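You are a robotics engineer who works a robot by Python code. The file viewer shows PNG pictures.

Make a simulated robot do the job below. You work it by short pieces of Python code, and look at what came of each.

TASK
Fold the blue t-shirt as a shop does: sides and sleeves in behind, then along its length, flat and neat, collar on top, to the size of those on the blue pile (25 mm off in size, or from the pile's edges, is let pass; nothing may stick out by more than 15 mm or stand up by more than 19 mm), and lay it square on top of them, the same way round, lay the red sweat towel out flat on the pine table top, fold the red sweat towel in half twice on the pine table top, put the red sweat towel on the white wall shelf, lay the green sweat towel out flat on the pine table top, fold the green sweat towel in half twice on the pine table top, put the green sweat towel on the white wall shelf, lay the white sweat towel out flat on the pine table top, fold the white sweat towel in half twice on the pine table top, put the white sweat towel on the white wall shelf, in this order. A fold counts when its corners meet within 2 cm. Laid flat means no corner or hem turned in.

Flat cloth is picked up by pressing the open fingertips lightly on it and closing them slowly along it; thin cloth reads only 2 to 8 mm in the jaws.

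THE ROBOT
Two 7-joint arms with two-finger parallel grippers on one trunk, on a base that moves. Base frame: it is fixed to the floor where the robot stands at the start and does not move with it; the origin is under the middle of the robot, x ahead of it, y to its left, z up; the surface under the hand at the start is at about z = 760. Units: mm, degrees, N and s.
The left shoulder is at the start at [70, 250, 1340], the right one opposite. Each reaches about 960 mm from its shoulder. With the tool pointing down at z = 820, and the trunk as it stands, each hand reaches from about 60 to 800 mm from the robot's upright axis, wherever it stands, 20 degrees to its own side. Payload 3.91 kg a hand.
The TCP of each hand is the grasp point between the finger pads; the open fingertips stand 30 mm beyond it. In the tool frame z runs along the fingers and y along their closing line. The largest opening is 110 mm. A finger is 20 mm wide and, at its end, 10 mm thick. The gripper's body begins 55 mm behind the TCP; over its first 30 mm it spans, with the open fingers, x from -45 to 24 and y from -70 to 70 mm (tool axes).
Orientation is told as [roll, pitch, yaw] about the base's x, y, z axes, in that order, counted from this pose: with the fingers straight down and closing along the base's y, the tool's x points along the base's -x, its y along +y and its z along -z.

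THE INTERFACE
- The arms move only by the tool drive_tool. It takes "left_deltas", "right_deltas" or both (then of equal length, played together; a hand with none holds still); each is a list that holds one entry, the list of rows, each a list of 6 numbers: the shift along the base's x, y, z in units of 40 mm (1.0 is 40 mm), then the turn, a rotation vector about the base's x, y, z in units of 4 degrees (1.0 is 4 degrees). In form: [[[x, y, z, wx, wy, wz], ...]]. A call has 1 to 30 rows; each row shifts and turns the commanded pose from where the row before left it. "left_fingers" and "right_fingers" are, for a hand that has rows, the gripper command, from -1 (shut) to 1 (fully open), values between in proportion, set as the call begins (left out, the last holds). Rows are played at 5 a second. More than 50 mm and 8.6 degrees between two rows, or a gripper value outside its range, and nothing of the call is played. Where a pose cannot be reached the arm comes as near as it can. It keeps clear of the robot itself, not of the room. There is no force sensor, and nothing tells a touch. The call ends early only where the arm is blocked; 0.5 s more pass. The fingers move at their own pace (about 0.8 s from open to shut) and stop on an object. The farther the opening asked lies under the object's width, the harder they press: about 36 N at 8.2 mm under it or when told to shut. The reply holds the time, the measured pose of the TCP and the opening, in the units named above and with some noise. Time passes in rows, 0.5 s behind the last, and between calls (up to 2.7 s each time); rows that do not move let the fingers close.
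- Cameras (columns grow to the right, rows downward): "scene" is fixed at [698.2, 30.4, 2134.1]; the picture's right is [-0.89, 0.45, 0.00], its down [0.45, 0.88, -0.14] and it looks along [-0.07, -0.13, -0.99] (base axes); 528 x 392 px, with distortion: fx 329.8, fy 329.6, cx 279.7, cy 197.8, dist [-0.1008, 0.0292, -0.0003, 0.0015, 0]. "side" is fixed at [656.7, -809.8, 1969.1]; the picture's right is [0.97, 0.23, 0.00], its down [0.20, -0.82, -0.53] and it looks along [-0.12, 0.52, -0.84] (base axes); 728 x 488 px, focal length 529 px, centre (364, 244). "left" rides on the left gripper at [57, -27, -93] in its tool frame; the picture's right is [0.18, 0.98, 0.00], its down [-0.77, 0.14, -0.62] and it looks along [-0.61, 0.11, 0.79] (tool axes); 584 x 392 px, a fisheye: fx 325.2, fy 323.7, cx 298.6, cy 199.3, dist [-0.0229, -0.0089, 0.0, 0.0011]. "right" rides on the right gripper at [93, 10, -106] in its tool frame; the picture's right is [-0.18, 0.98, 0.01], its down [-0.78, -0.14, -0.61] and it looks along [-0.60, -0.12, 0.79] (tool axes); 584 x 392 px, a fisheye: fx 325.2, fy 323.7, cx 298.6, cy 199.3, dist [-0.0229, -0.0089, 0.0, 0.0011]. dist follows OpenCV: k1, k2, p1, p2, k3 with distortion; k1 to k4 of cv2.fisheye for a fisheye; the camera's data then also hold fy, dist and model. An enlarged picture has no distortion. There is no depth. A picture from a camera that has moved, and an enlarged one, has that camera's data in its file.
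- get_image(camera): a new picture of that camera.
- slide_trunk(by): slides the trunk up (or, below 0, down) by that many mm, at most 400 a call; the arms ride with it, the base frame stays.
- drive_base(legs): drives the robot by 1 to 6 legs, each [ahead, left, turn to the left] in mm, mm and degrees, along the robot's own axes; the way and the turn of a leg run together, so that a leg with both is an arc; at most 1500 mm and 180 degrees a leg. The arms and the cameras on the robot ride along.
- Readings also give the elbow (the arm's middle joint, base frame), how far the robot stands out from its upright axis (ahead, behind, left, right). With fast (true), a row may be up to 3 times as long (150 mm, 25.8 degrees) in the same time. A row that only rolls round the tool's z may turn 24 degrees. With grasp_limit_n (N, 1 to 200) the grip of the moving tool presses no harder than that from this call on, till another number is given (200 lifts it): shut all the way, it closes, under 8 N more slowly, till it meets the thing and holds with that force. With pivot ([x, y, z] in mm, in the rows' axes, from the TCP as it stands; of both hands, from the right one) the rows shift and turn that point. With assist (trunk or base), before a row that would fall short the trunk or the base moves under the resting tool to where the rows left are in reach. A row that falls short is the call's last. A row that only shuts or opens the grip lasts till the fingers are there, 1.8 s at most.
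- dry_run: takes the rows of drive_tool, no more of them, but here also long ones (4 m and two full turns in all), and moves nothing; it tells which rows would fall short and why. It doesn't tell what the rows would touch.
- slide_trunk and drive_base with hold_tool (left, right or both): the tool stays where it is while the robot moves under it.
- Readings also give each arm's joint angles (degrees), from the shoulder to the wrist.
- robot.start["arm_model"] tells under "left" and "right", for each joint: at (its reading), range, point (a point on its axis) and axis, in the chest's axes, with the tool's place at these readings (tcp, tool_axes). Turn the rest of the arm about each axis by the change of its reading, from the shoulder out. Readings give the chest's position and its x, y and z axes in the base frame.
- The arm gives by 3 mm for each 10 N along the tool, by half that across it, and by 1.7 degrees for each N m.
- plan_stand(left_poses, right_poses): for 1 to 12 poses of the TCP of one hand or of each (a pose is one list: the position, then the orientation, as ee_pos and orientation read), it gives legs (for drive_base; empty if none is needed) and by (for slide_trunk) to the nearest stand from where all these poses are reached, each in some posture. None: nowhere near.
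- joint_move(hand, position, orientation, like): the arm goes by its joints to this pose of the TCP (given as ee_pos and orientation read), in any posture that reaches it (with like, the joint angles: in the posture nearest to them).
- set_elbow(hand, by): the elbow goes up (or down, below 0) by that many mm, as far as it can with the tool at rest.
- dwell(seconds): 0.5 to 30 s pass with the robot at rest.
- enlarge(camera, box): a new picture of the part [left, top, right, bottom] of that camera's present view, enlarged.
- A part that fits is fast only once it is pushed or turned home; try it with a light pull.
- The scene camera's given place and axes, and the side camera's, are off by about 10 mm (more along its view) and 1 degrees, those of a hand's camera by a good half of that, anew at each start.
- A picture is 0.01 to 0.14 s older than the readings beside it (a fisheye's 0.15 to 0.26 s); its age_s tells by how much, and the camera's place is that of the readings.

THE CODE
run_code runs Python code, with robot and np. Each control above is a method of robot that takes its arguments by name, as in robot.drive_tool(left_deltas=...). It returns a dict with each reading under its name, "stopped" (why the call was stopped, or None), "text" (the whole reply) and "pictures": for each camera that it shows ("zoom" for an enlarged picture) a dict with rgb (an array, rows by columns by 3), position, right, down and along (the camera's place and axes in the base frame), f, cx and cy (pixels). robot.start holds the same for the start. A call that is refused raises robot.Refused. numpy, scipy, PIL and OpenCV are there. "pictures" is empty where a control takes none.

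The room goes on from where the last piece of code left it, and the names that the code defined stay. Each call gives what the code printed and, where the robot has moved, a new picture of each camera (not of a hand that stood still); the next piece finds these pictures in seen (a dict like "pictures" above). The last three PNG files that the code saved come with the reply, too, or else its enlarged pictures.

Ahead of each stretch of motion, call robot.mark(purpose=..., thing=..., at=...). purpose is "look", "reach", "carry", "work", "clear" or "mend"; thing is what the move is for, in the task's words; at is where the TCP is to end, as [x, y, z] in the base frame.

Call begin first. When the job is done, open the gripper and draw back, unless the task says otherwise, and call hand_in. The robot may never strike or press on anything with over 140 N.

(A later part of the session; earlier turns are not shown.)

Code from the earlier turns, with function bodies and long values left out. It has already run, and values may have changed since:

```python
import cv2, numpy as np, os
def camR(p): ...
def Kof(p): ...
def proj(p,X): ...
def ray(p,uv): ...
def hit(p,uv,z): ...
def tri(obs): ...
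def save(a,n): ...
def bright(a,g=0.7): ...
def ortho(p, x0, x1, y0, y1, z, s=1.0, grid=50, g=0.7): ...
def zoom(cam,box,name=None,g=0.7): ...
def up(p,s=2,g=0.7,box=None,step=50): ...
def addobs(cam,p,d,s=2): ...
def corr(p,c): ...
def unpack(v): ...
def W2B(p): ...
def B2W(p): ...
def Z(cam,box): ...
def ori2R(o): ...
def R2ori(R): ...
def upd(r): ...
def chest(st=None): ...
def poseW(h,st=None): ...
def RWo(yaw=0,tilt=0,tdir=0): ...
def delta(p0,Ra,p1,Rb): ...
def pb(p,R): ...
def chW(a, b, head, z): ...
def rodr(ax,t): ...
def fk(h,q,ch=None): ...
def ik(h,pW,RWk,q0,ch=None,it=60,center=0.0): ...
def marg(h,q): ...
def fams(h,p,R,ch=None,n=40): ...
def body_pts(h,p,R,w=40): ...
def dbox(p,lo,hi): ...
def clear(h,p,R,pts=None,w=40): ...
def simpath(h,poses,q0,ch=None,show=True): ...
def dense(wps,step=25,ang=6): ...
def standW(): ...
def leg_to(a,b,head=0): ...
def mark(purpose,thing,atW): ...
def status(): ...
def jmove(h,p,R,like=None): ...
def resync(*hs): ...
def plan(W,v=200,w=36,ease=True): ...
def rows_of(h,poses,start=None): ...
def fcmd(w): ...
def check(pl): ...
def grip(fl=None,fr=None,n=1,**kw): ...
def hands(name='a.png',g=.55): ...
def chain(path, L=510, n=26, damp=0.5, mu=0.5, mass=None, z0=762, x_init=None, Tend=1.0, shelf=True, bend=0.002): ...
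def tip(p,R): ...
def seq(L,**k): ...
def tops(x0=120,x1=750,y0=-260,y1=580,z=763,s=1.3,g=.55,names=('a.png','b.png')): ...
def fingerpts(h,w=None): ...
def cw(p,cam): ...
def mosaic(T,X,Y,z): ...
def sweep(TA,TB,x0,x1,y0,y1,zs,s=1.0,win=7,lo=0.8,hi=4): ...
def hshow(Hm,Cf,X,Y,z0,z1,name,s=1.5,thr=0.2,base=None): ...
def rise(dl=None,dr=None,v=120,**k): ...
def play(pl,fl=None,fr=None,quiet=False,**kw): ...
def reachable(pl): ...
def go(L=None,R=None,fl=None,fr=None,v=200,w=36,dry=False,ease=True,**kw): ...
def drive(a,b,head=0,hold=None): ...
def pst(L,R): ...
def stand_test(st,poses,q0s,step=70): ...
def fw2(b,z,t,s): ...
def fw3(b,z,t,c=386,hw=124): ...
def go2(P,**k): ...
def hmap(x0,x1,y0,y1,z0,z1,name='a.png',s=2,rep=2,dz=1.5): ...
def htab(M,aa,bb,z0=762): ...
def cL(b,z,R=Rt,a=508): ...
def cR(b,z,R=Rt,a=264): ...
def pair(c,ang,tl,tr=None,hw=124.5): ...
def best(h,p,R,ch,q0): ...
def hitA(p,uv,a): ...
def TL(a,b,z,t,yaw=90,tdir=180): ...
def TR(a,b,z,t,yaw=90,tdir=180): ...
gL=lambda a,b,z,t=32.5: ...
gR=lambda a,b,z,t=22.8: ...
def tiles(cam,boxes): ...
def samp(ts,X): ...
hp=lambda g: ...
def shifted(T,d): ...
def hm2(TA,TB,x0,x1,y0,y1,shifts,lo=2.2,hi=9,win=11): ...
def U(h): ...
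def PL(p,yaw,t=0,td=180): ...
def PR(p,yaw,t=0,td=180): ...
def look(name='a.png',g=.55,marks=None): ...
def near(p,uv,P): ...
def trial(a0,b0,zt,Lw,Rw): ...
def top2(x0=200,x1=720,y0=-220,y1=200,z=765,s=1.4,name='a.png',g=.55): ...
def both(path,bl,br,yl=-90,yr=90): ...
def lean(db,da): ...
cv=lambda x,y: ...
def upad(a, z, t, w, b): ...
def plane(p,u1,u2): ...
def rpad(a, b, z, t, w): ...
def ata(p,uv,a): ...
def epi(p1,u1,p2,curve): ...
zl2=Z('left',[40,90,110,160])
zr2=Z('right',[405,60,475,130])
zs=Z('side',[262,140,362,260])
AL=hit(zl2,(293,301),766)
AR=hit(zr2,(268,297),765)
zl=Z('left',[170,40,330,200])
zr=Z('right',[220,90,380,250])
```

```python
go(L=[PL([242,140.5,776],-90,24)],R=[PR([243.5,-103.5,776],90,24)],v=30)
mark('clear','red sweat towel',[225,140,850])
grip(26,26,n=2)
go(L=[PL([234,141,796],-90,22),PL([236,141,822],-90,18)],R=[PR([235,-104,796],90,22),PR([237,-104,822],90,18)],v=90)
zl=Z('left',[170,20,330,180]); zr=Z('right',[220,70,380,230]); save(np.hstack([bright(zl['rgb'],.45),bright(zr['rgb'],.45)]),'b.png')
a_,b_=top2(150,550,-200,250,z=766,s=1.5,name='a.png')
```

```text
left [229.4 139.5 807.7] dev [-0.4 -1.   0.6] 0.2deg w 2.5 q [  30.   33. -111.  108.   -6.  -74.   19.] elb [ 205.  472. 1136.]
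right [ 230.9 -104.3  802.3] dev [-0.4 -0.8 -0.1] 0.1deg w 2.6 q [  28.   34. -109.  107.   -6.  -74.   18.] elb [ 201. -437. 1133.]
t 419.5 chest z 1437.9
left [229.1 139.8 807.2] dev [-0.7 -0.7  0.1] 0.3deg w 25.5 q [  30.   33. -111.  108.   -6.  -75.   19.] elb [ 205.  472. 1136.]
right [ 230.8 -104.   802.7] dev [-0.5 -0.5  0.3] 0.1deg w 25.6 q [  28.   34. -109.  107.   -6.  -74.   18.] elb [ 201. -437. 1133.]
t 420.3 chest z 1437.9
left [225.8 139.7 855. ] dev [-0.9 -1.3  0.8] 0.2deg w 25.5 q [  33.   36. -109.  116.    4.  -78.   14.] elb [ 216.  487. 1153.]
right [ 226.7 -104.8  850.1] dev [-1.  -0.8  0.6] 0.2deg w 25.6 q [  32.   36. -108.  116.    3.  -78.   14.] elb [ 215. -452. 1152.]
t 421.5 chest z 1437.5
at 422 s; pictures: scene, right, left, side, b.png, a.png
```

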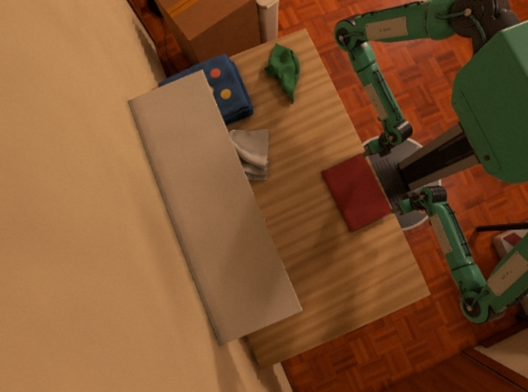

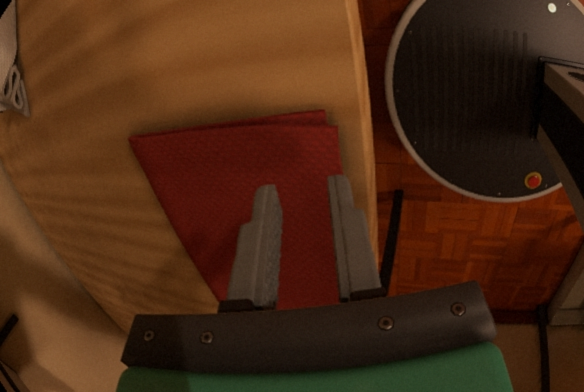

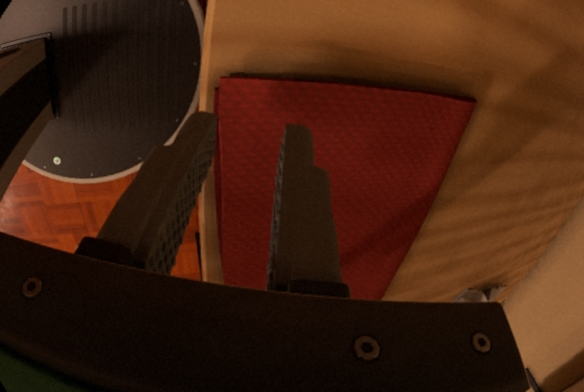

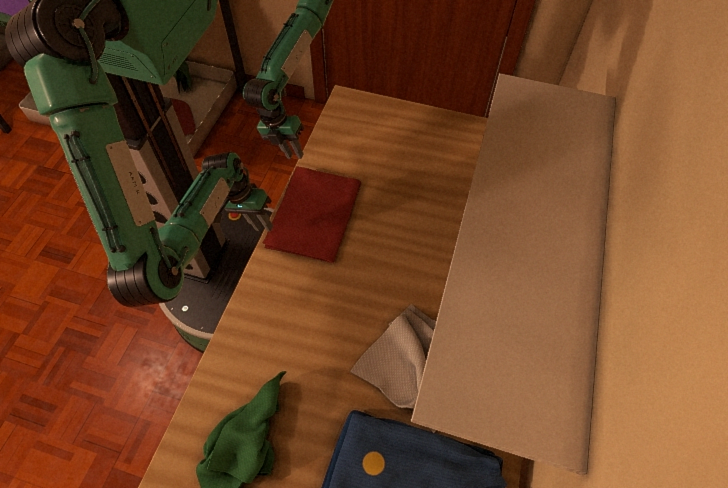

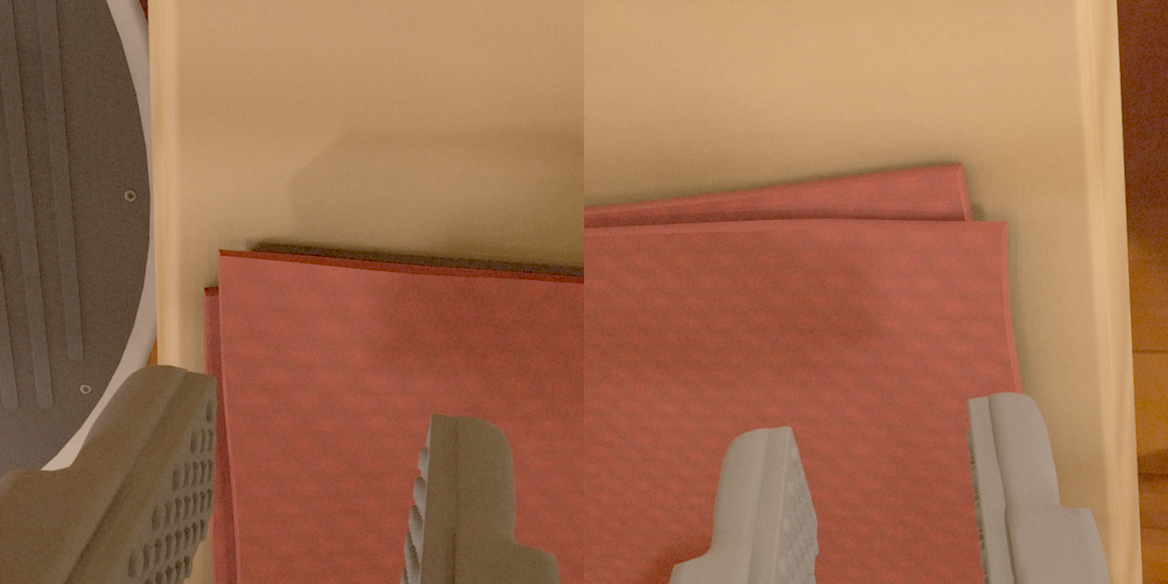

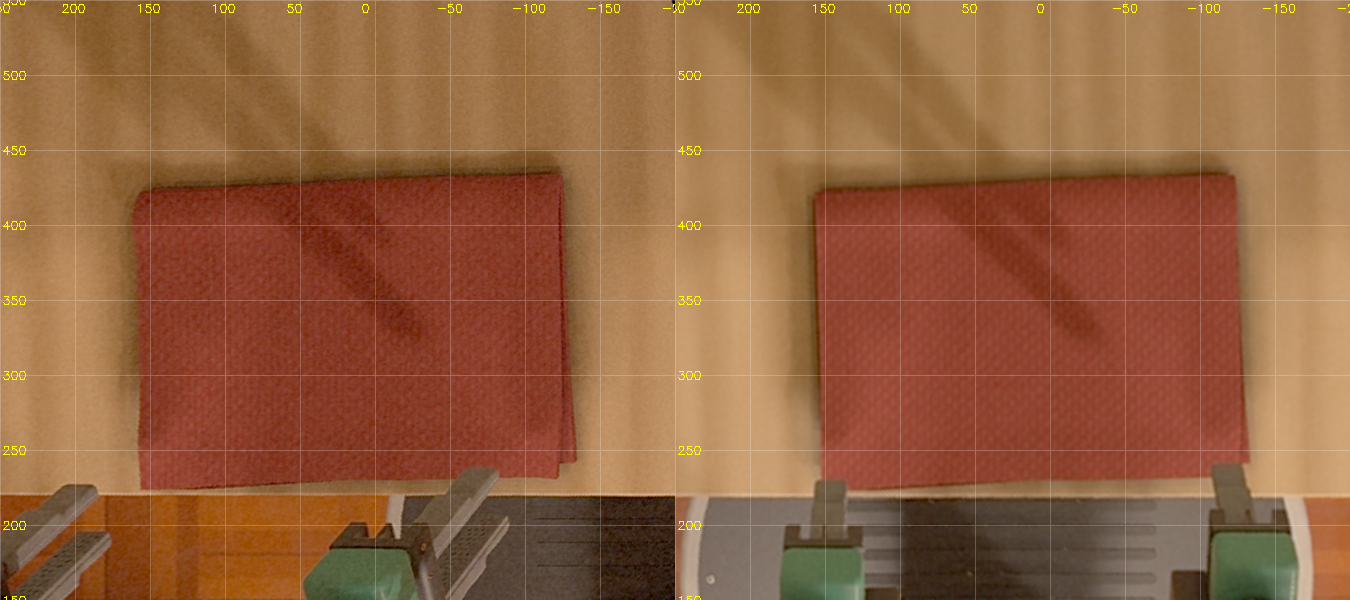

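```python
print('L A',hit(zl,(205,296),766),'B',hit(zl,(219,256),770.5)); print('R A',hit(zr,(374,168),764),'B',hit(zr,(419,224),768.5))
Rp=cw(robot.get_image(camera='right')['pictures']['right'],'right'); Lp=cw(robot.get_image(camera='left')['pictures']['left'],'left')
print('fold right end',hit(Rp,(130,137),766),'fold left end',hit(Lp,(475,99),768))
zs=Z('side',[258,215,348,275]); save(bright(zs['rgb'],.5),'c.png')
```

```text
L A [227.8 139.9 766. ] B [229.4 148.1 770.5]
R A [ 238.5 -124.5  764. ] B [ 230.1 -115.5  768.5]
fold right end [ 425.9 -115.4  766. ] fold left end [419.3 153.6 768. ]
at 422 s; pictures: c.png
```

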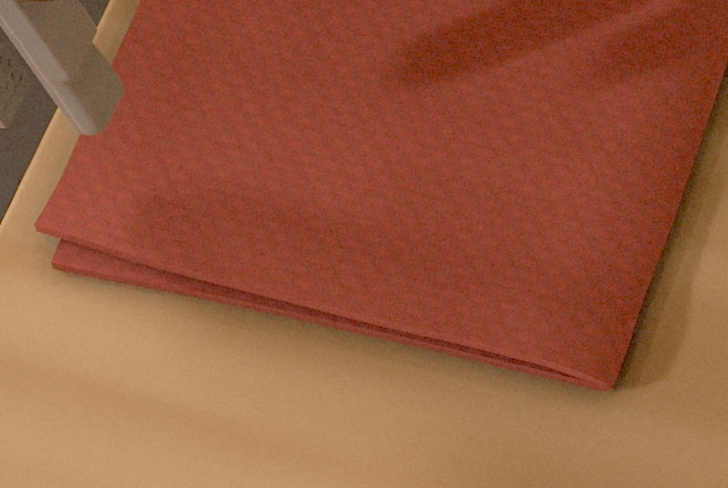

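```python
def F2(h,a,b,z,db,yaw=3):
    t,td=lean(db,3 if h=='left' else -3); return (PL if h=='left' else PR)([a,b,z],yaw,t,td)
mark('reach','red sweat towel',[416,-123,795])
Lw=[PL([345,70,845],-55,8),PL([412,-50,830],-15,2),F2('left',416,-120,795,-6)]
Rw=[PR([243,-112,835],60,12),PR([252,-116,825],25,6),F2('right',254.5,-113,795,-6)]
pl=go(L=Lw,R=Rw,dry=True,v=180,w=42)
print(min(np.linalg.norm(a[0]-b[0]) for a,b in zip(pl['left'],pl['right'])))
play(pl,fl=36,fr=42)
zl=Z('left',[170,20,400,250]); zr=Z('right',[190,50,420,280]); save(np.hstack([bright(zl['rgb'],.45),bright(zr['rgb'],.45)]),'b.png')
```

```text
left err 0 margin 12 clear shelf/wall/table [249.6 509.5  83.8] q end [ 41.9 -10.5 -88.8  53.2  45.4 -78.2  73.4] elbow [ 299.5  179.2 1148. ]
right err 0 margin 27 clear shelf/wall/table [431.  677.3  79.2] q end [ 12.2  39.  -73.4 109.   22.2 -68.6  67.6] elbow [ 117.  -466.1 1124.3]
rows 13 dry: every row is in reach
164.85018141359362
left [ 416.8 -124.5  828.6] dev [-0.8 -1.4  0.1] 0.3deg w 35.5 q [ 33. -12. -72.  55.  28. -85.  66.] elb [ 254.  171. 1115.]
right [ 252.1 -117.4  823.8] dev [-0.8 -1.3  0. ] 0.2deg w 41.6 q [ 14.  39. -76. 110.  22. -68.  70.] elb [ 127. -470. 1127.]
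t 425.3 chest z 1437.7
at 425 s; pictures: scene, right, left, side, b.png
```

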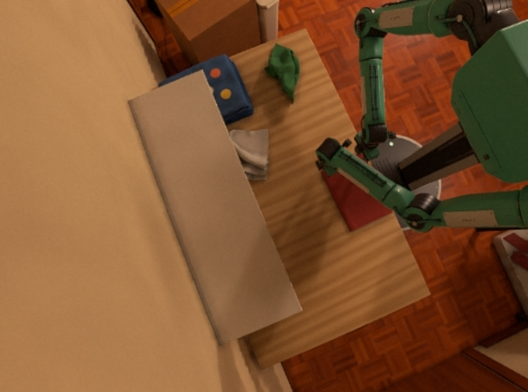

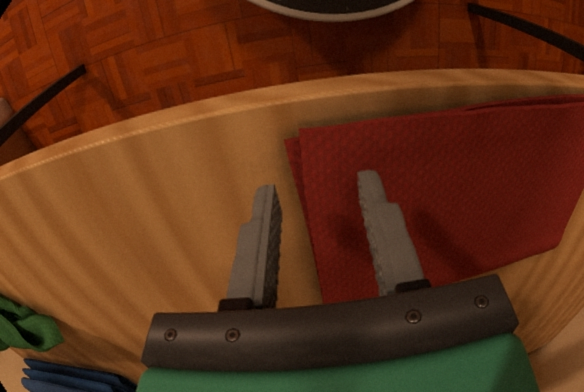

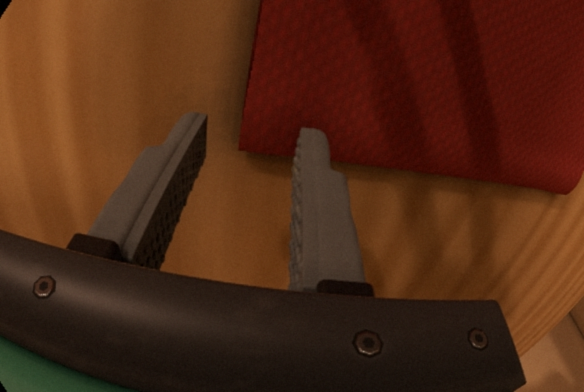

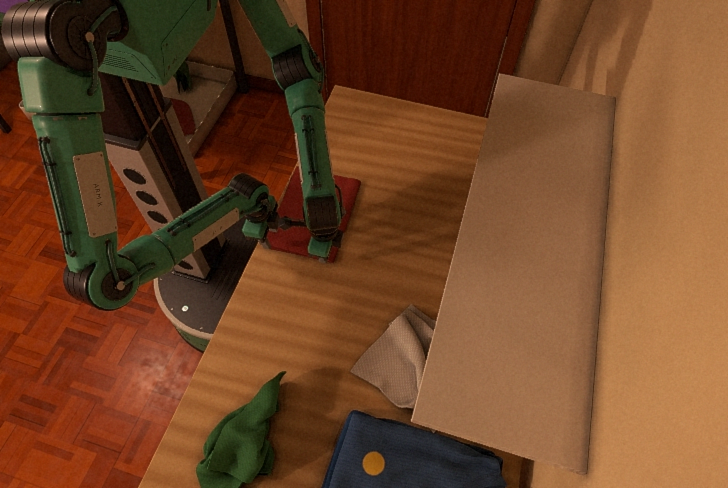

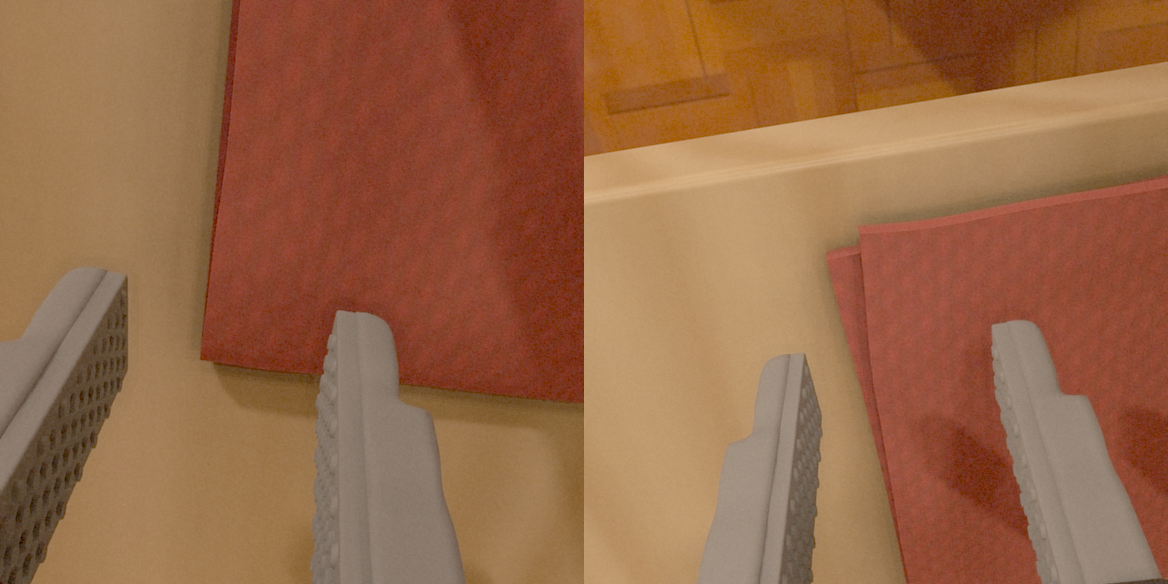

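```python
print('L corner',hit(zl,(201,359),768),'edge',hit(zl,(222,160),769)); print('R A',hit(zr,(244,260),764),'B',hit(zr,(277,235),768.5),'A edge',hit(zr,(270,365),764))
for h,z_,uvs in(('left',zl,[(126,274),(338,311)]),('right',zr,[(220,354),(408,325)])):
    p,R_=poseW(h); o=R_.T@(np.array(z_['position'])-p)
    for uv in uvs:
        d=R_.T@ray(z_,uv)[0]; print(h,'pad corner in tool',o+d*(30-o[2])/d[2])
```

```text
L corner [ 432.2 -124.1  768. ] edge [ 389.4 -125.2  769. ]
R A [ 240.6 -129.1  764. ] B [ 232.7 -120.1  768.5] A edge [ 275.5 -127.1  764. ]
left pad corner in tool [ 12.6 -16.9  30. ]
left pad corner in tool [12.3 18.2 30. ]
right pad corner in tool [  6.7 -23.2  30. ]
right pad corner in tool [ 7.  20.1 30. ]
at 425 s; pictures: none, as the robot has not moved
```

```python
go(L=[F2('left',417,-118,775,-6),F2('left',417,-118,763,-6)],R=[F2('right',254,-116,775,-6),F2('right',254,-116,763,-6)],v=[80,35])
grip(0,0,n=4,grasp_limit_n=30)
zl=Z('left',[170,20,370,220]); zr=Z('right',[215,90,415,290]); save(np.hstack([bright(zl['rgb'],.45),bright(zr['rgb'],.45)]),'b.png')
zs=Z('side',[248,205,348,275]); save(bright(zs['rgb'],.5),'c.png')
```

```text
left [ 417.9 -121.8  797.7] dev [-0.6 -0.7  1.2] 0.4deg w 35.6 q [ 35. -13. -78.  47.  34. -78.  67.] elb [ 265.  163. 1125.]
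right [ 252.1 -119.9  794.3] dev [-0.4 -0.8  2.5] 0.2deg w 41.4 q [ 14.  38. -77. 104.  21. -64.  69.] elb [ 125. -463. 1122.]
t 426.5 chest z 1438.4
left [ 417.5 -123.3  801.1] dev [-1.  -2.2  4.6] 0.6deg w 7.4 q [ 35. -13. -78.  47.  34. -78.  67.] elb [ 266.  161. 1126.]
right [ 251.9 -119.3  797.5] dev [-0.5 -0.1  5.7] 0.2deg w 6.5 q [ 14.  38. -77. 105.  22. -65.  69.] elb [ 125. -463. 1122.]
t 428.4 chest z 1438.2
at 428 s; pictures: scene, right, left, side, b.png, c.png
```

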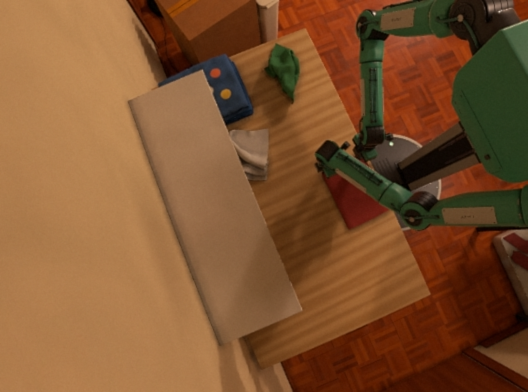

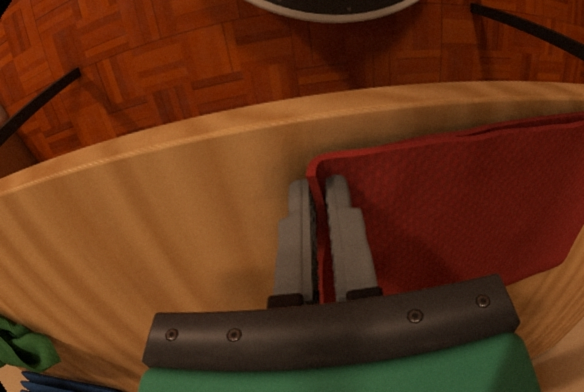

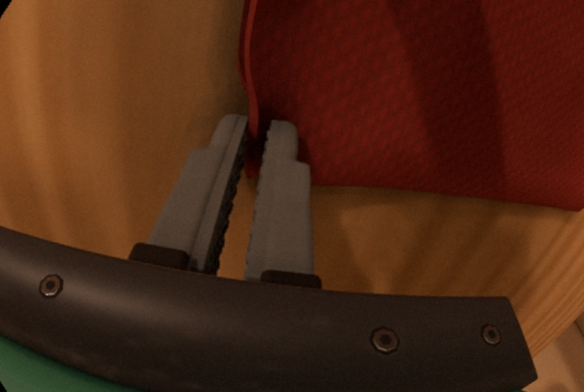

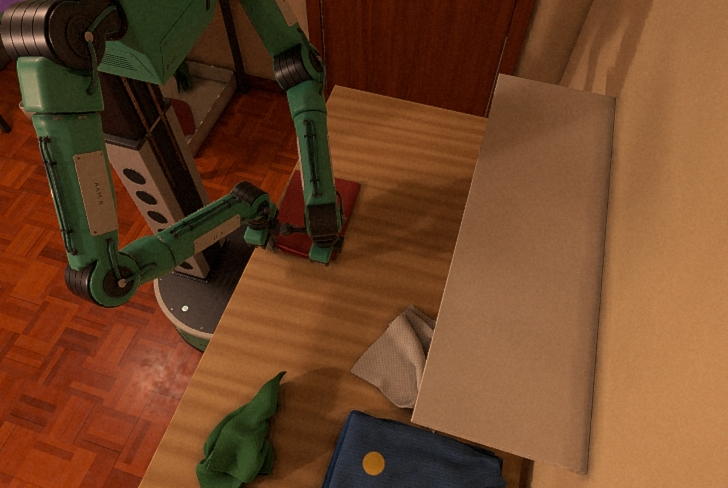

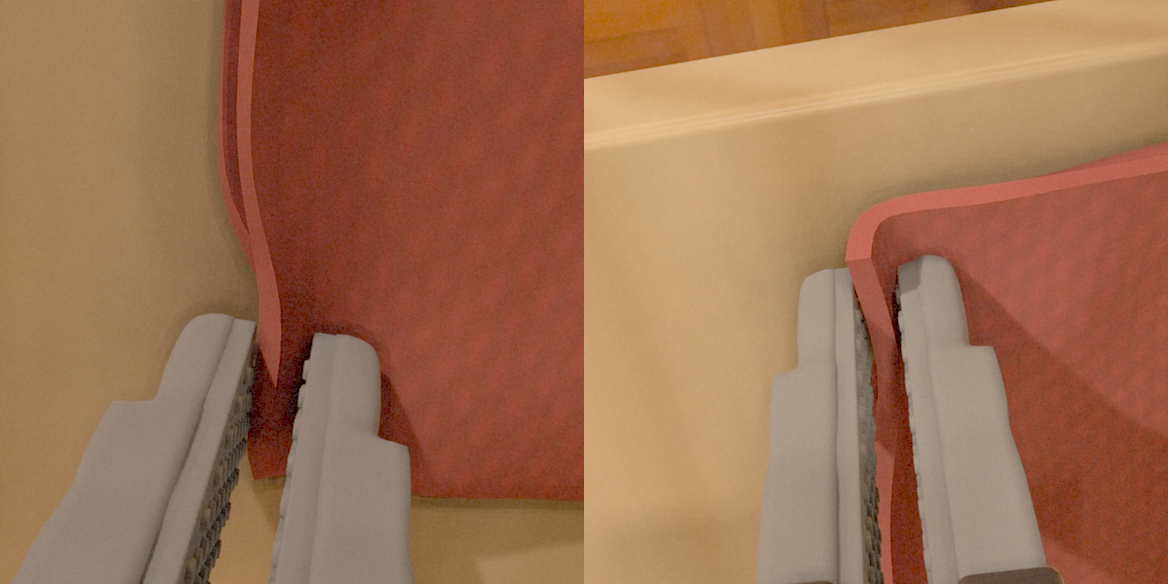

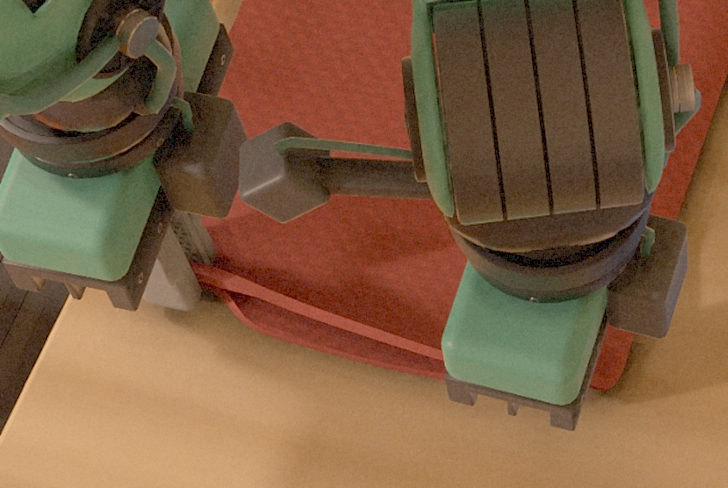

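```python
zs=Z('side',[275,150,335,195]); save(bright(zs['rgb'],.5),'c.png')
zr=Z('right',[460,80,584,200]); save(bright(zr['rgb'],.45),'b.png')
zc=Z('scene',[335,170,405,240]); save(bright(zc['rgb'],.5),'a.png')
```

```text
at 428 s; pictures: c.png, b.png, a.png
```

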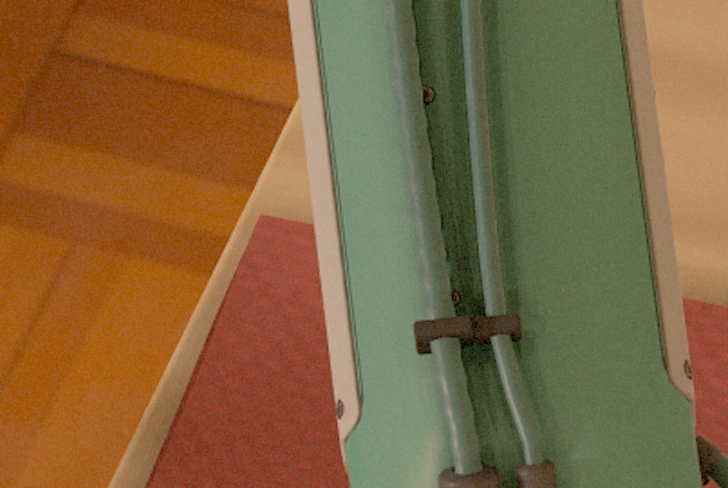

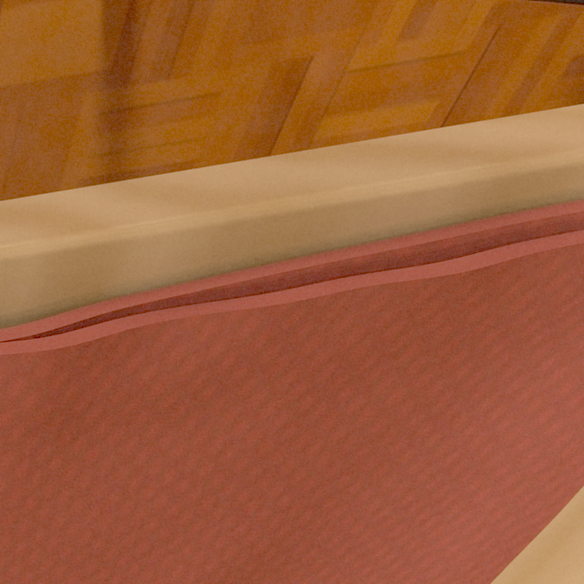

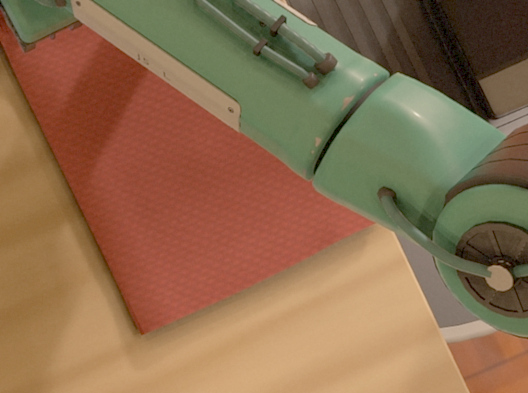

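```python
print(hit(zs,(261,215),768.5))
mark('work','red sweat towel',[241,112,836])
path=[(-100,792,-4),(-48,845,2),(14,892,8),(62,850,14),(98,810,20)]
Lw=[F2('left',417-0.055*(b+118),b,z,t) for b,z,t in path]; Rw=[F2('right',254-0.055*(b+118),b+2,z,t) for b,z,t in path]
pl=go(L=Lw,R=Rw,dry=True,v=150)
play(pl)
r=upd(robot.dwell(seconds=0.5))
zl=Z('left',[150,0,450,300]); zr=Z('right',[190,50,450,310]); save(np.hstack([bright(zl['rgb'],.45),bright(zr['rgb'],.45)]),'b.png')
zs=Z('side',[262,140,372,240]); save(bright(zs['rgb'],.5),'c.png')
```

```text
[226.7 140.1 768.5]
left err 0 margin 13 clear shelf/wall/table [243.4 508.8  64.8] q end [ 38.   32.8 -84.2  90.   59.3 -53.   59.2] elbow [ 251.3  470.7 1166.8]
right err 0 margin 18 clear shelf/wall/table [348.1 617.4  60.2] q end [  37.7   -4.8 -106.2   79.8   39.2  -96.    96.7] elbow [ 278.4 -176.6 1121.8]
rows 12 dry: every row is in reach
left [405.7 108.5 842.1] dev [-0.9  0.2  0.2] 0.3deg w 3.1 q [ 24.  30. -65.  92.  51. -64.  52.] elb [ 193.  455. 1118.]
right [239.8 110.9 837.5] dev [-0.8  0.6  0.3] 0.1deg w 4.2 q [  20.   -3.  -85.   81.   14. -105.   80.] elb [ 178. -190. 1063.]
t 431.9 chest z 1437.2
at 432 s; pictures: scene, right, left, side, b.png, c.png
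```

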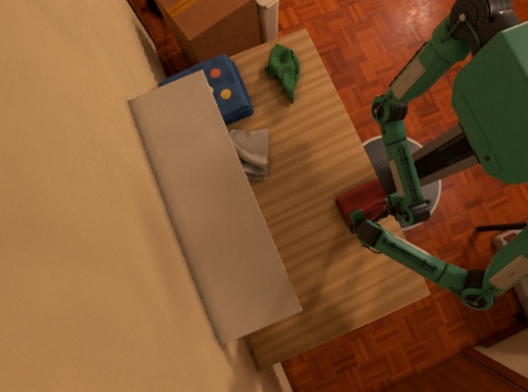

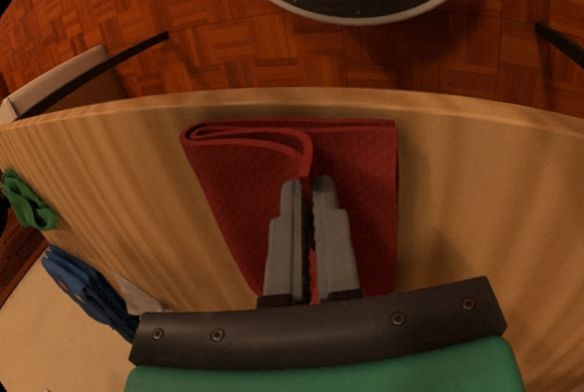

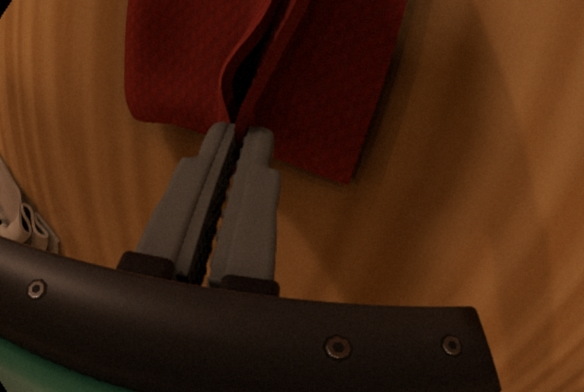

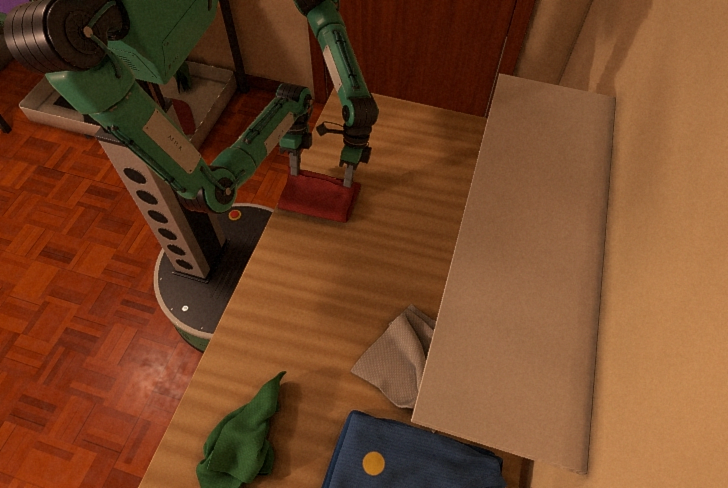

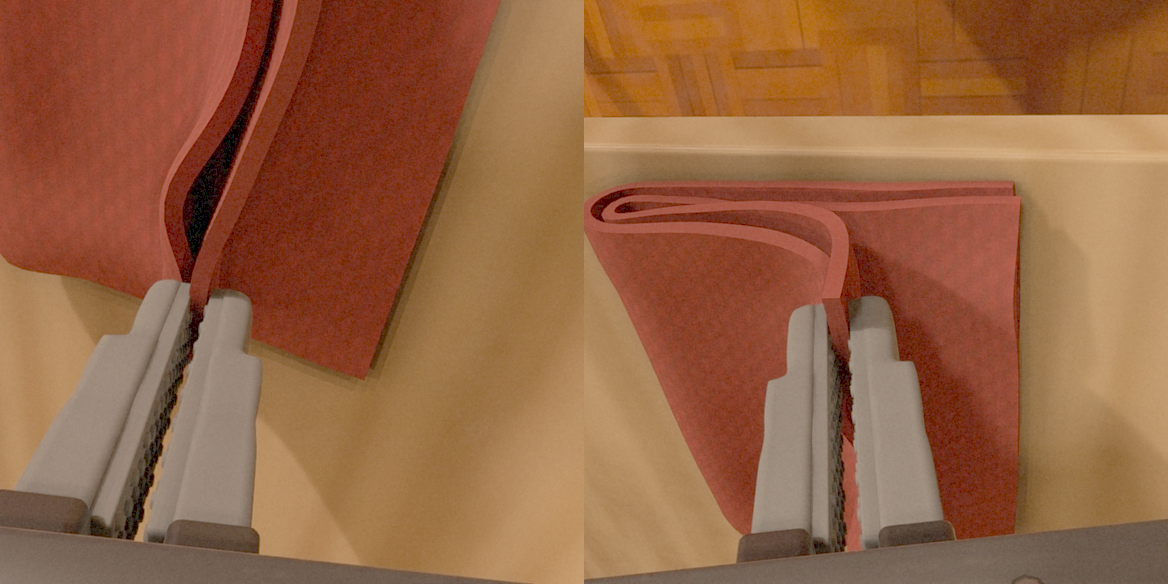

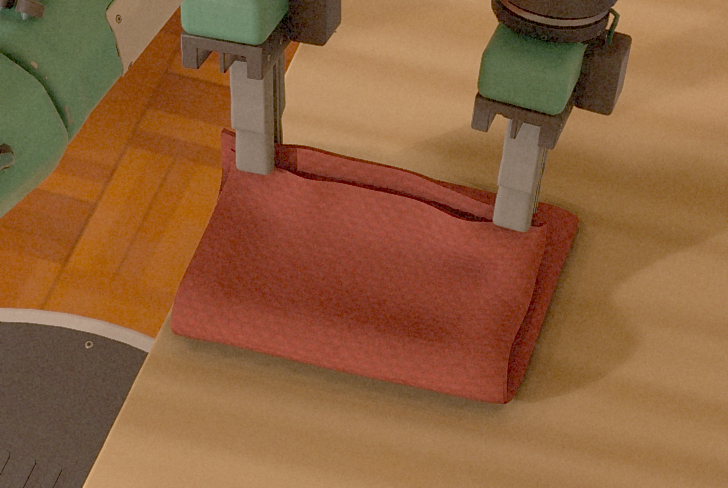

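```python
zr1=Z('right',[365,100,415,150]); zr2=Z('right',[270,125,340,195]); save(np.hstack([bright(zr1['rgb'],.45),bright(zr2['rgb'],.45)]),'b.png')
zs=Z('side',[283,158,313,185]); save(bright(zs['rgb'],.5),'c.png')
zr3=Z('right',[170,100,320,170]); save(bright(zr3['rgb'],.45),'a.png')
```

```text
at 432 s; pictures: b.png, c.png, a.png
```

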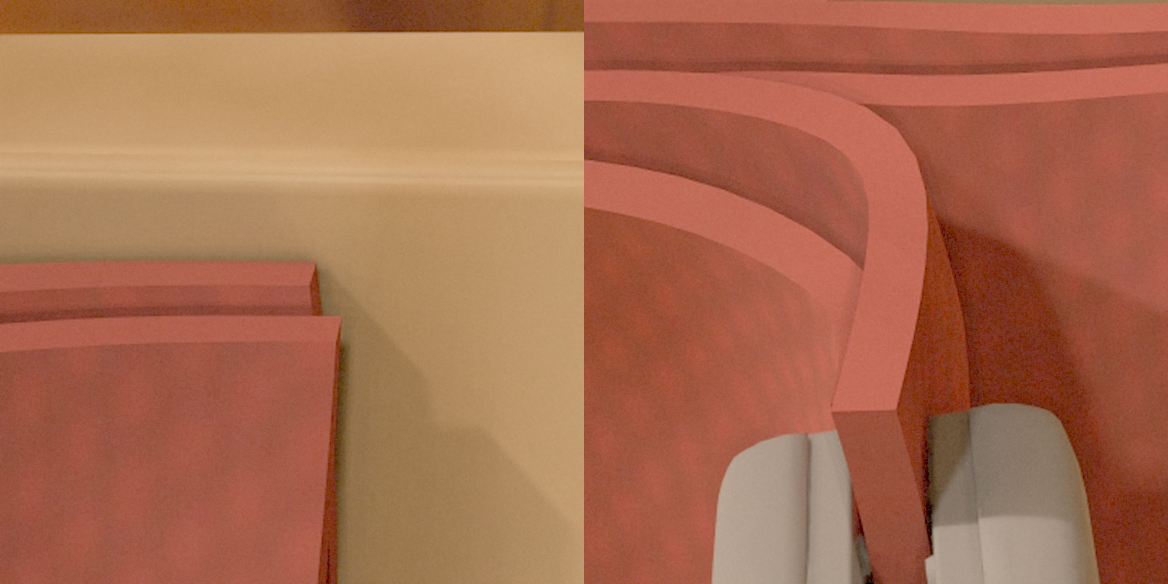

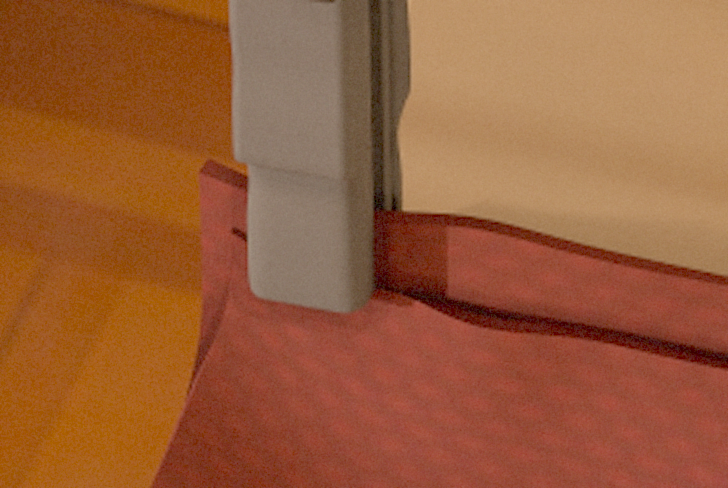

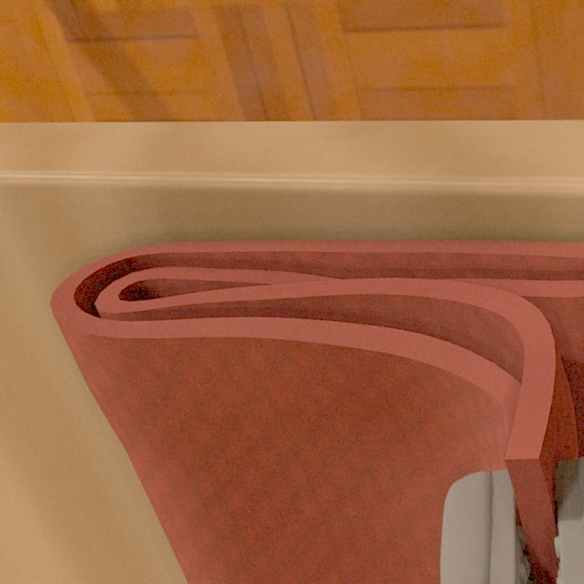

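```python
print('bottom',hit(zr1,(309,286),764),'2nd',hit(zr1,(335,342),768.5),hit(zr1,(335,342),770))
HD=9
def LV(p,roll,t=88,hd=HD): return PL(p,-90+hd-roll,t,180+hd)
def FR(p,db,hd=HD):
    t,td=lean(db,3); return PR(p,hd,t,td+hd)
def SP(u,v,z,O=np.array([242,-135,0.]),hd=HD):  # strip frame: origin near-right corner, u along long axis (away), v to the left
    return O+u*U(hd)+v*U(hd+90)+[0,0,z]
arc=[(256,765,0,88),(245,795,25,85),(200,850,60,78),(139,880,90,72),(80,850,120,72),(40,810,155,76),(24,785,180,80)]
arcR=[(272,763,6),(255,792,4),(205,848,-2),(139,890,-8),(80,850,-14),(40,812,-20),(14,785,-22)]
Lw=[LV(SP(16,v,z),r,t) for v,z,r,t in arc]; Rw=[FR(SP(180,v,z),db) for v,z,db in arcR]
qL=np.array([-2,23,-94,68,-88,-94,45.]); qR=np.array([33,-12,-72,55,28,-85,66.])
for a0,b0,zt in[(-33,-60,1400),(-33,-100,1437),(-33,-100,1380),(-60,-80,1380),(-33,-80,1340),(-10,-100,1380)]:
    print(a0,b0,zt); trial(a0,b0,zt,Lw,Rw)
```

```text
bottom [223.6 135.5 764. ] 2nd [226.  138.2 768.5] [225.1 138.3 770. ]
-33 -60 1400
left err 0 marg 17 clear [519. 731.  20.] qmin [ -23.   -1.  -77.   67. -101.  -90. -155.] qmax [-11.  26. -62. 105. -86. -74.  42.]
right err 24 marg 1 clear [240. 495.  47.] qmin [ 35. -22. -93.  41.  31. -81.  46.] qmax [ 55.  27. -79.  91.  66. -55.  74.]
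-33 -100 1437
left err 0 marg 24 clear [519. 731.  20.] qmin [ -22.    2.  -78.   63. -101.  -90. -148.] qmax [ -9.  28. -62. 102. -86. -73.  50.]
right err 212 marg 1 clear [240. 495.  47.] qmin [  36.  -22. -101.   23.   39.  -77.   44.] qmax [ 50.  20. -84.  82.  63. -53.  70.]
-33 -100 1380
left err 0 marg 14 clear [519. 731.  20.] qmin [ -24.    5.  -77.   77. -100.  -90. -158.] qmax [-11.  32. -62. 112. -84. -74.  42.]
right err 78 marg 1 clear [240. 495.  47.] qmin [  41.  -22. -105.   40.   42.  -81.   51.] qmax [ 57.  23. -86.  90.  65. -57.  76.]
-60 -80 1380
left err 0 marg 13 clear [519. 731.  20.] qmin [ -22.    3.  -77.   74.  -98.  -88. -159.] qmax [ -9.  30. -61. 110. -82. -73.  39.]
right err 86 marg 1 clear [240. 495.  47.] qmin [  43.  -22. -103.   36.   45.  -80.   46.] qmax [ 58.  24. -85.  88.  68. -56.  72.]
-33 -80 1340
left err 0 marg 8 clear [519. 731.  20.] qmin [ -25.    4.  -77.   83. -100.  -90. -164.] qmax [-12.  34. -62. 117. -84. -75.  35.]
right err 11 marg 1 clear [240. 495.  47.] qmin [ 45. -22. -96.  48.  48. -84.  54.] qmax [ 63.  28. -87.  97.  67. -58.  79.]
-10 -100 1380
left err 0 marg 15 clear [519. 731.  20.] qmin [ -26.    5.  -77.   77. -102.  -91. -157.] qmax [-14.  32. -62. 112. -87. -76.  42.]
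right err 116 marg 1 clear [240. 495.  47.] qmin [ 35. -22. -95.  38.  31. -82.  54.] qmax [ 56.  25. -80.  93.  62. -56.  79.]
at 432 s; pictures: none, as the robot has not moved
```

```python
for a0,b0,zt in[(-33,15,1437),(-33,15,1390),(-33,-15,1400),(-33,-30,1390)]:
    print(a0,b0,zt); trial(a0,b0,zt,Lw,Rw)
o=simpath('left',dense(Lw),qL,chW(-33,-15,0,1400),show=False); print(np.round([x[3] for x in o])[::5])
```

```text
-33 15 1437
left err 0 marg 8 clear [519. 731.  20.] qmin [ -19.  -15.  -79.   41. -103.  -91. -145.] qmax [ -6.  15. -65.  91. -88. -76.  44.]
right err 0 marg 11 clear [240. 495.  47.] qmin [ 33. -12. -92.  51.  32. -80.  34.] qmax [ 50.  33. -81.  94.  69. -52.  69.]
-33 15 1390
left err 0 marg 13 clear [519. 731.  20.] qmin [ -21.  -10.  -78.   57. -103.  -90. -155.] qmax [-10.  18. -65.  99. -88. -76.  36.]
right err 0 marg 14 clear [240. 495.  47.] qmin [ 35.  -9. -94.  61.  34. -85.  40.] qmax [ 56.  36. -81.  99.  70. -54.  74.]
-33 -15 1400
left err 0 marg 16 clear [519. 731.  20.] qmin [ -22.   -7.  -78.   60. -102.  -90. -154.] qmax [-10.  21. -64. 101. -87. -75.  39.]
right err 0 marg 8 clear [240. 495.  47.] qmin [ 35. -15. -94.  52.  34. -82.  42.] qmax [ 55.  32. -81.  95.  68. -54.  74.]
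-33 -30 1390
left err 0 marg 16 clear [519. 731.  20.] qmin [ -22.   -4.  -77.   65. -102.  -90. -156.] qmax [-11.  23. -63. 104. -87. -75.  38.]
right err 0 marg 6 clear [240. 495.  47.] qmin [ 36. -17. -94.  51.  34. -83.  44.] qmax [ 56.  31. -82.  95.  67. -55.  75.]
[[ -30.  360. 1024.]
 [ -87.  359. 1038.]
 [ -98.  358. 1041.]
 [ -98.  328. 1033.]
 [ -88.  282. 1021.]
 [ -66.  238. 1012.]
 [ -44.  198. 1009.]]
at 432 s; pictures: none, as the robot has not moved
```

```python
def pair(v,z,db,hd=HD,O=np.array([242,-135,0.])):
    t1,td1=lean(db,3); t2,td2=lean(db,-3)
    return PL(SP(180,v,z,O,hd),hd,t1,td1+hd),PR(SP(16,v,z,O,hd),hd,t2,td2+hd)
up=[pair(205,880,10,4,np.array([240,-135,0.])),pair(232,960,4,6,np.array([240,-135,0.])),pair(272,1025,0,8),pair(288,1046,0)]
pl=go(L=[x[0] for x in up],R=[x[1] for x in up],dry=True,v=150)
print([np.round(x[1][0]) for x in up])
```

```text
left err 0 margin 20 clear shelf/wall/table [252.7 521.  100.5] q end [ 70.5  44.2 -97.3 124.2  69.5 -81.2  91. ] elbow [ 319.8  538.3 1333.5]
right err 0 margin 11 clear shelf/wall/table [286.2 517.8  95.9] q end [  68.3   -7.  -106.1  115.5   62.2  -89.2  117.5] elbow [ 406.2 -157.8 1287.3]
rows 11 dry: every row is in reach
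[array([240.,  76., 909.]), array([230.,  99., 989.]), array([ 218.,  136., 1054.]), array([ 211.,  152., 1075.])]
at 432 s; pictures: scene, side
```

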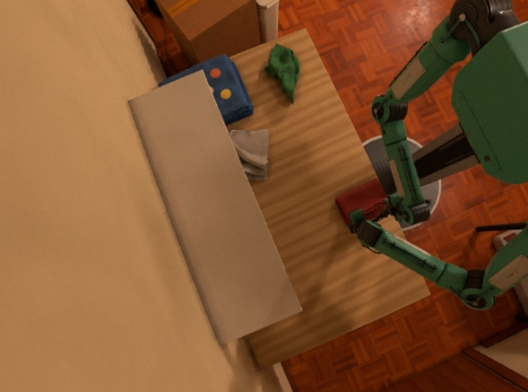

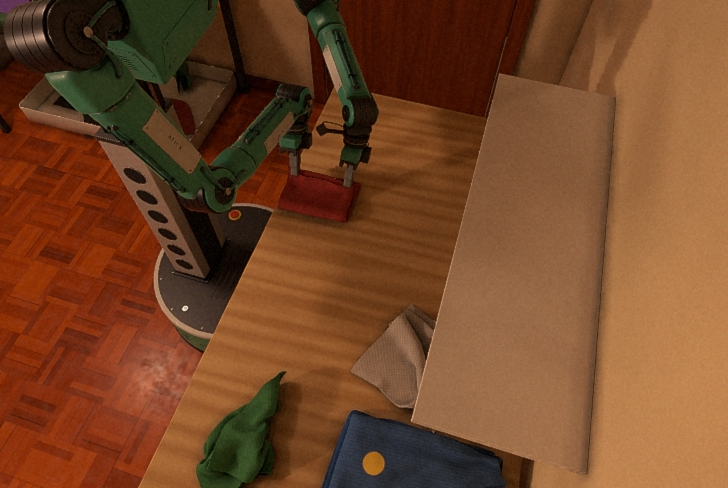

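```python
mark('mend','red sweat towel',[228,130,1075])
O4=np.array([232,-135,0.])
up=[pair(205,880,10,3.5,O4+[6,0,0]),pair(228,960,4,4,O4+[5,0,0]),pair(255,1022,0,4,O4+[5,0,0]),pair(262,1046,0,4,O4+[5,0,0])]
go(L=[x[0] for x in up],R=[x[1] for x in up],v=140)
r=upd(robot.dwell(seconds=0.8))
zr=Z('right',[200,20,400,220]); zl=Z('left',[170,0,400,230]); save(np.hstack([bright(zl['rgb'],.45),bright(zr['rgb'],.45)]),'b.png')
zs=Z('side',[240,60,380,220]); save(bright(zs['rgb'],.5),'c.png')
```

```text
left [ 398.6  139.3 1080.1] dev [-1.3  0.3  0.4] 0.3deg w 2.9 q [  46.   35.  -68.  120.   60. -102.   78.] elb [ 287.  485. 1210.]
right [ 232.1  127.4 1075.1] dev [-1.   0.   0.1] 0.3deg w 4.2 q [  38.   -0.  -84.  118.   39. -115.   99.] elb [ 290. -209. 1125.]
t 435.3 chest z 1437.9
at 437 s; pictures: scene, right, left, side, b.png, c.png
```

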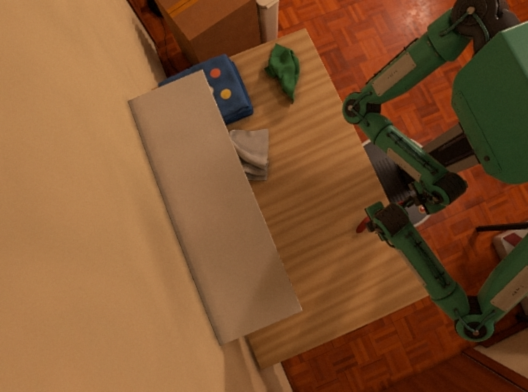

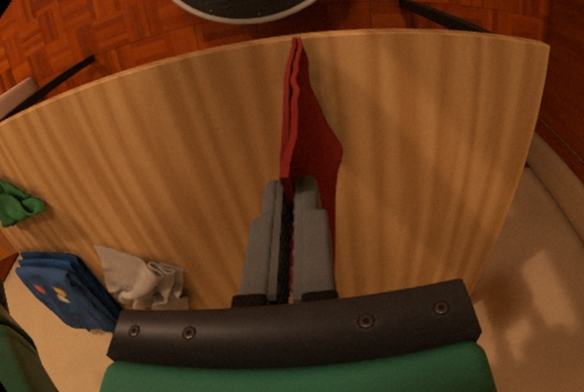

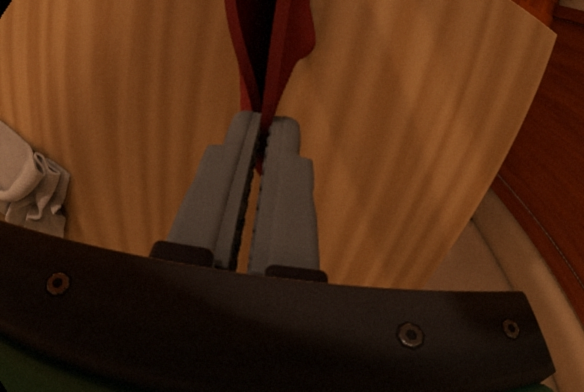

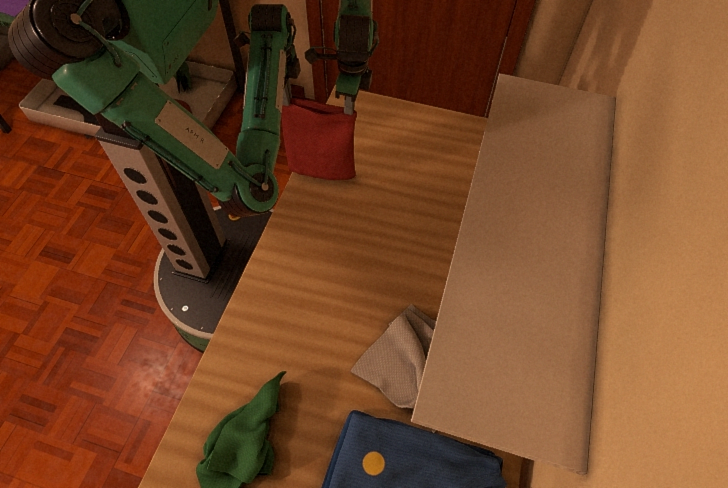

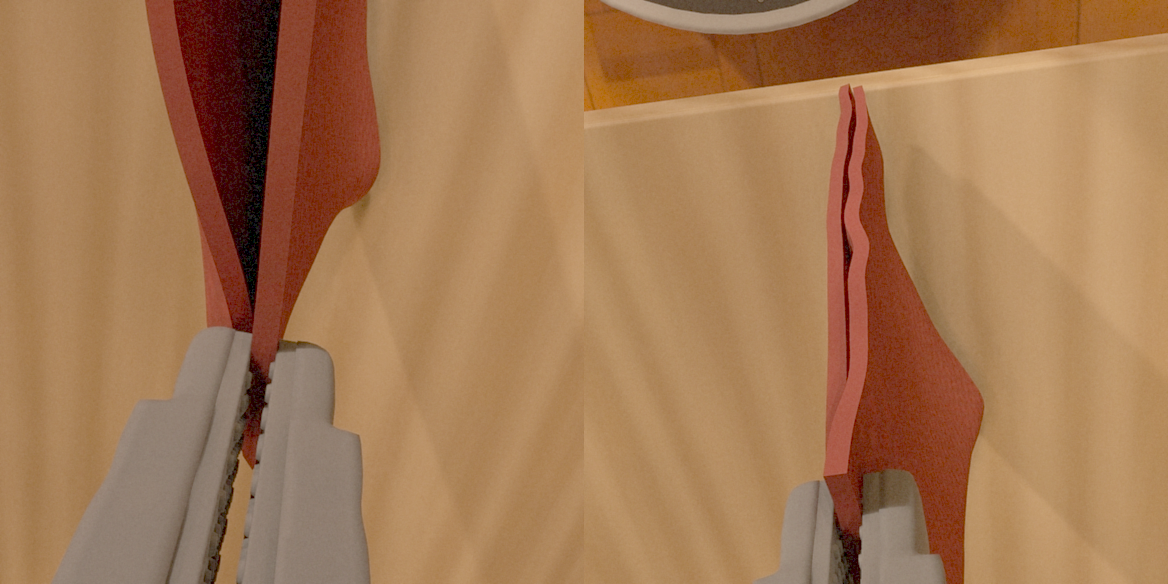

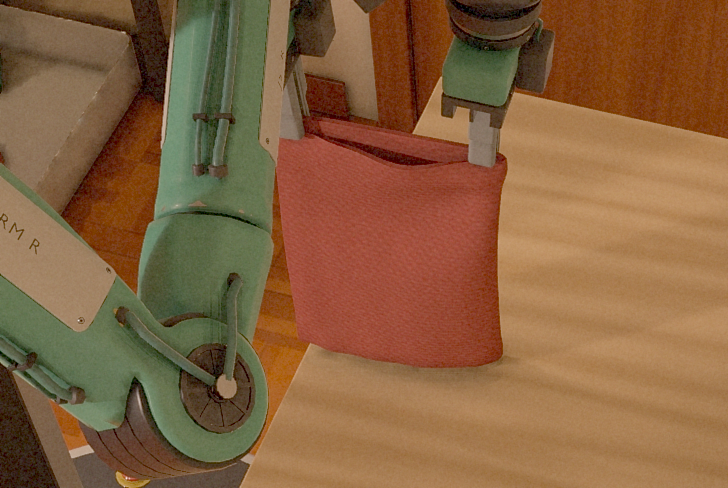

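```python
zr=Z('right',[275,25,320,70]); save(bright(zr['rgb'],.45),'b.png')
zs=Z('side',[278,155,312,185]); save(bright(zs['rgb'],.5),'c.png')
zs2=Z('side',[275,85,365,190]); save(bright(zs2['rgb'],.5),'a.png')
```

```text
at 438 s; pictures: b.png, c.png, a.png
```

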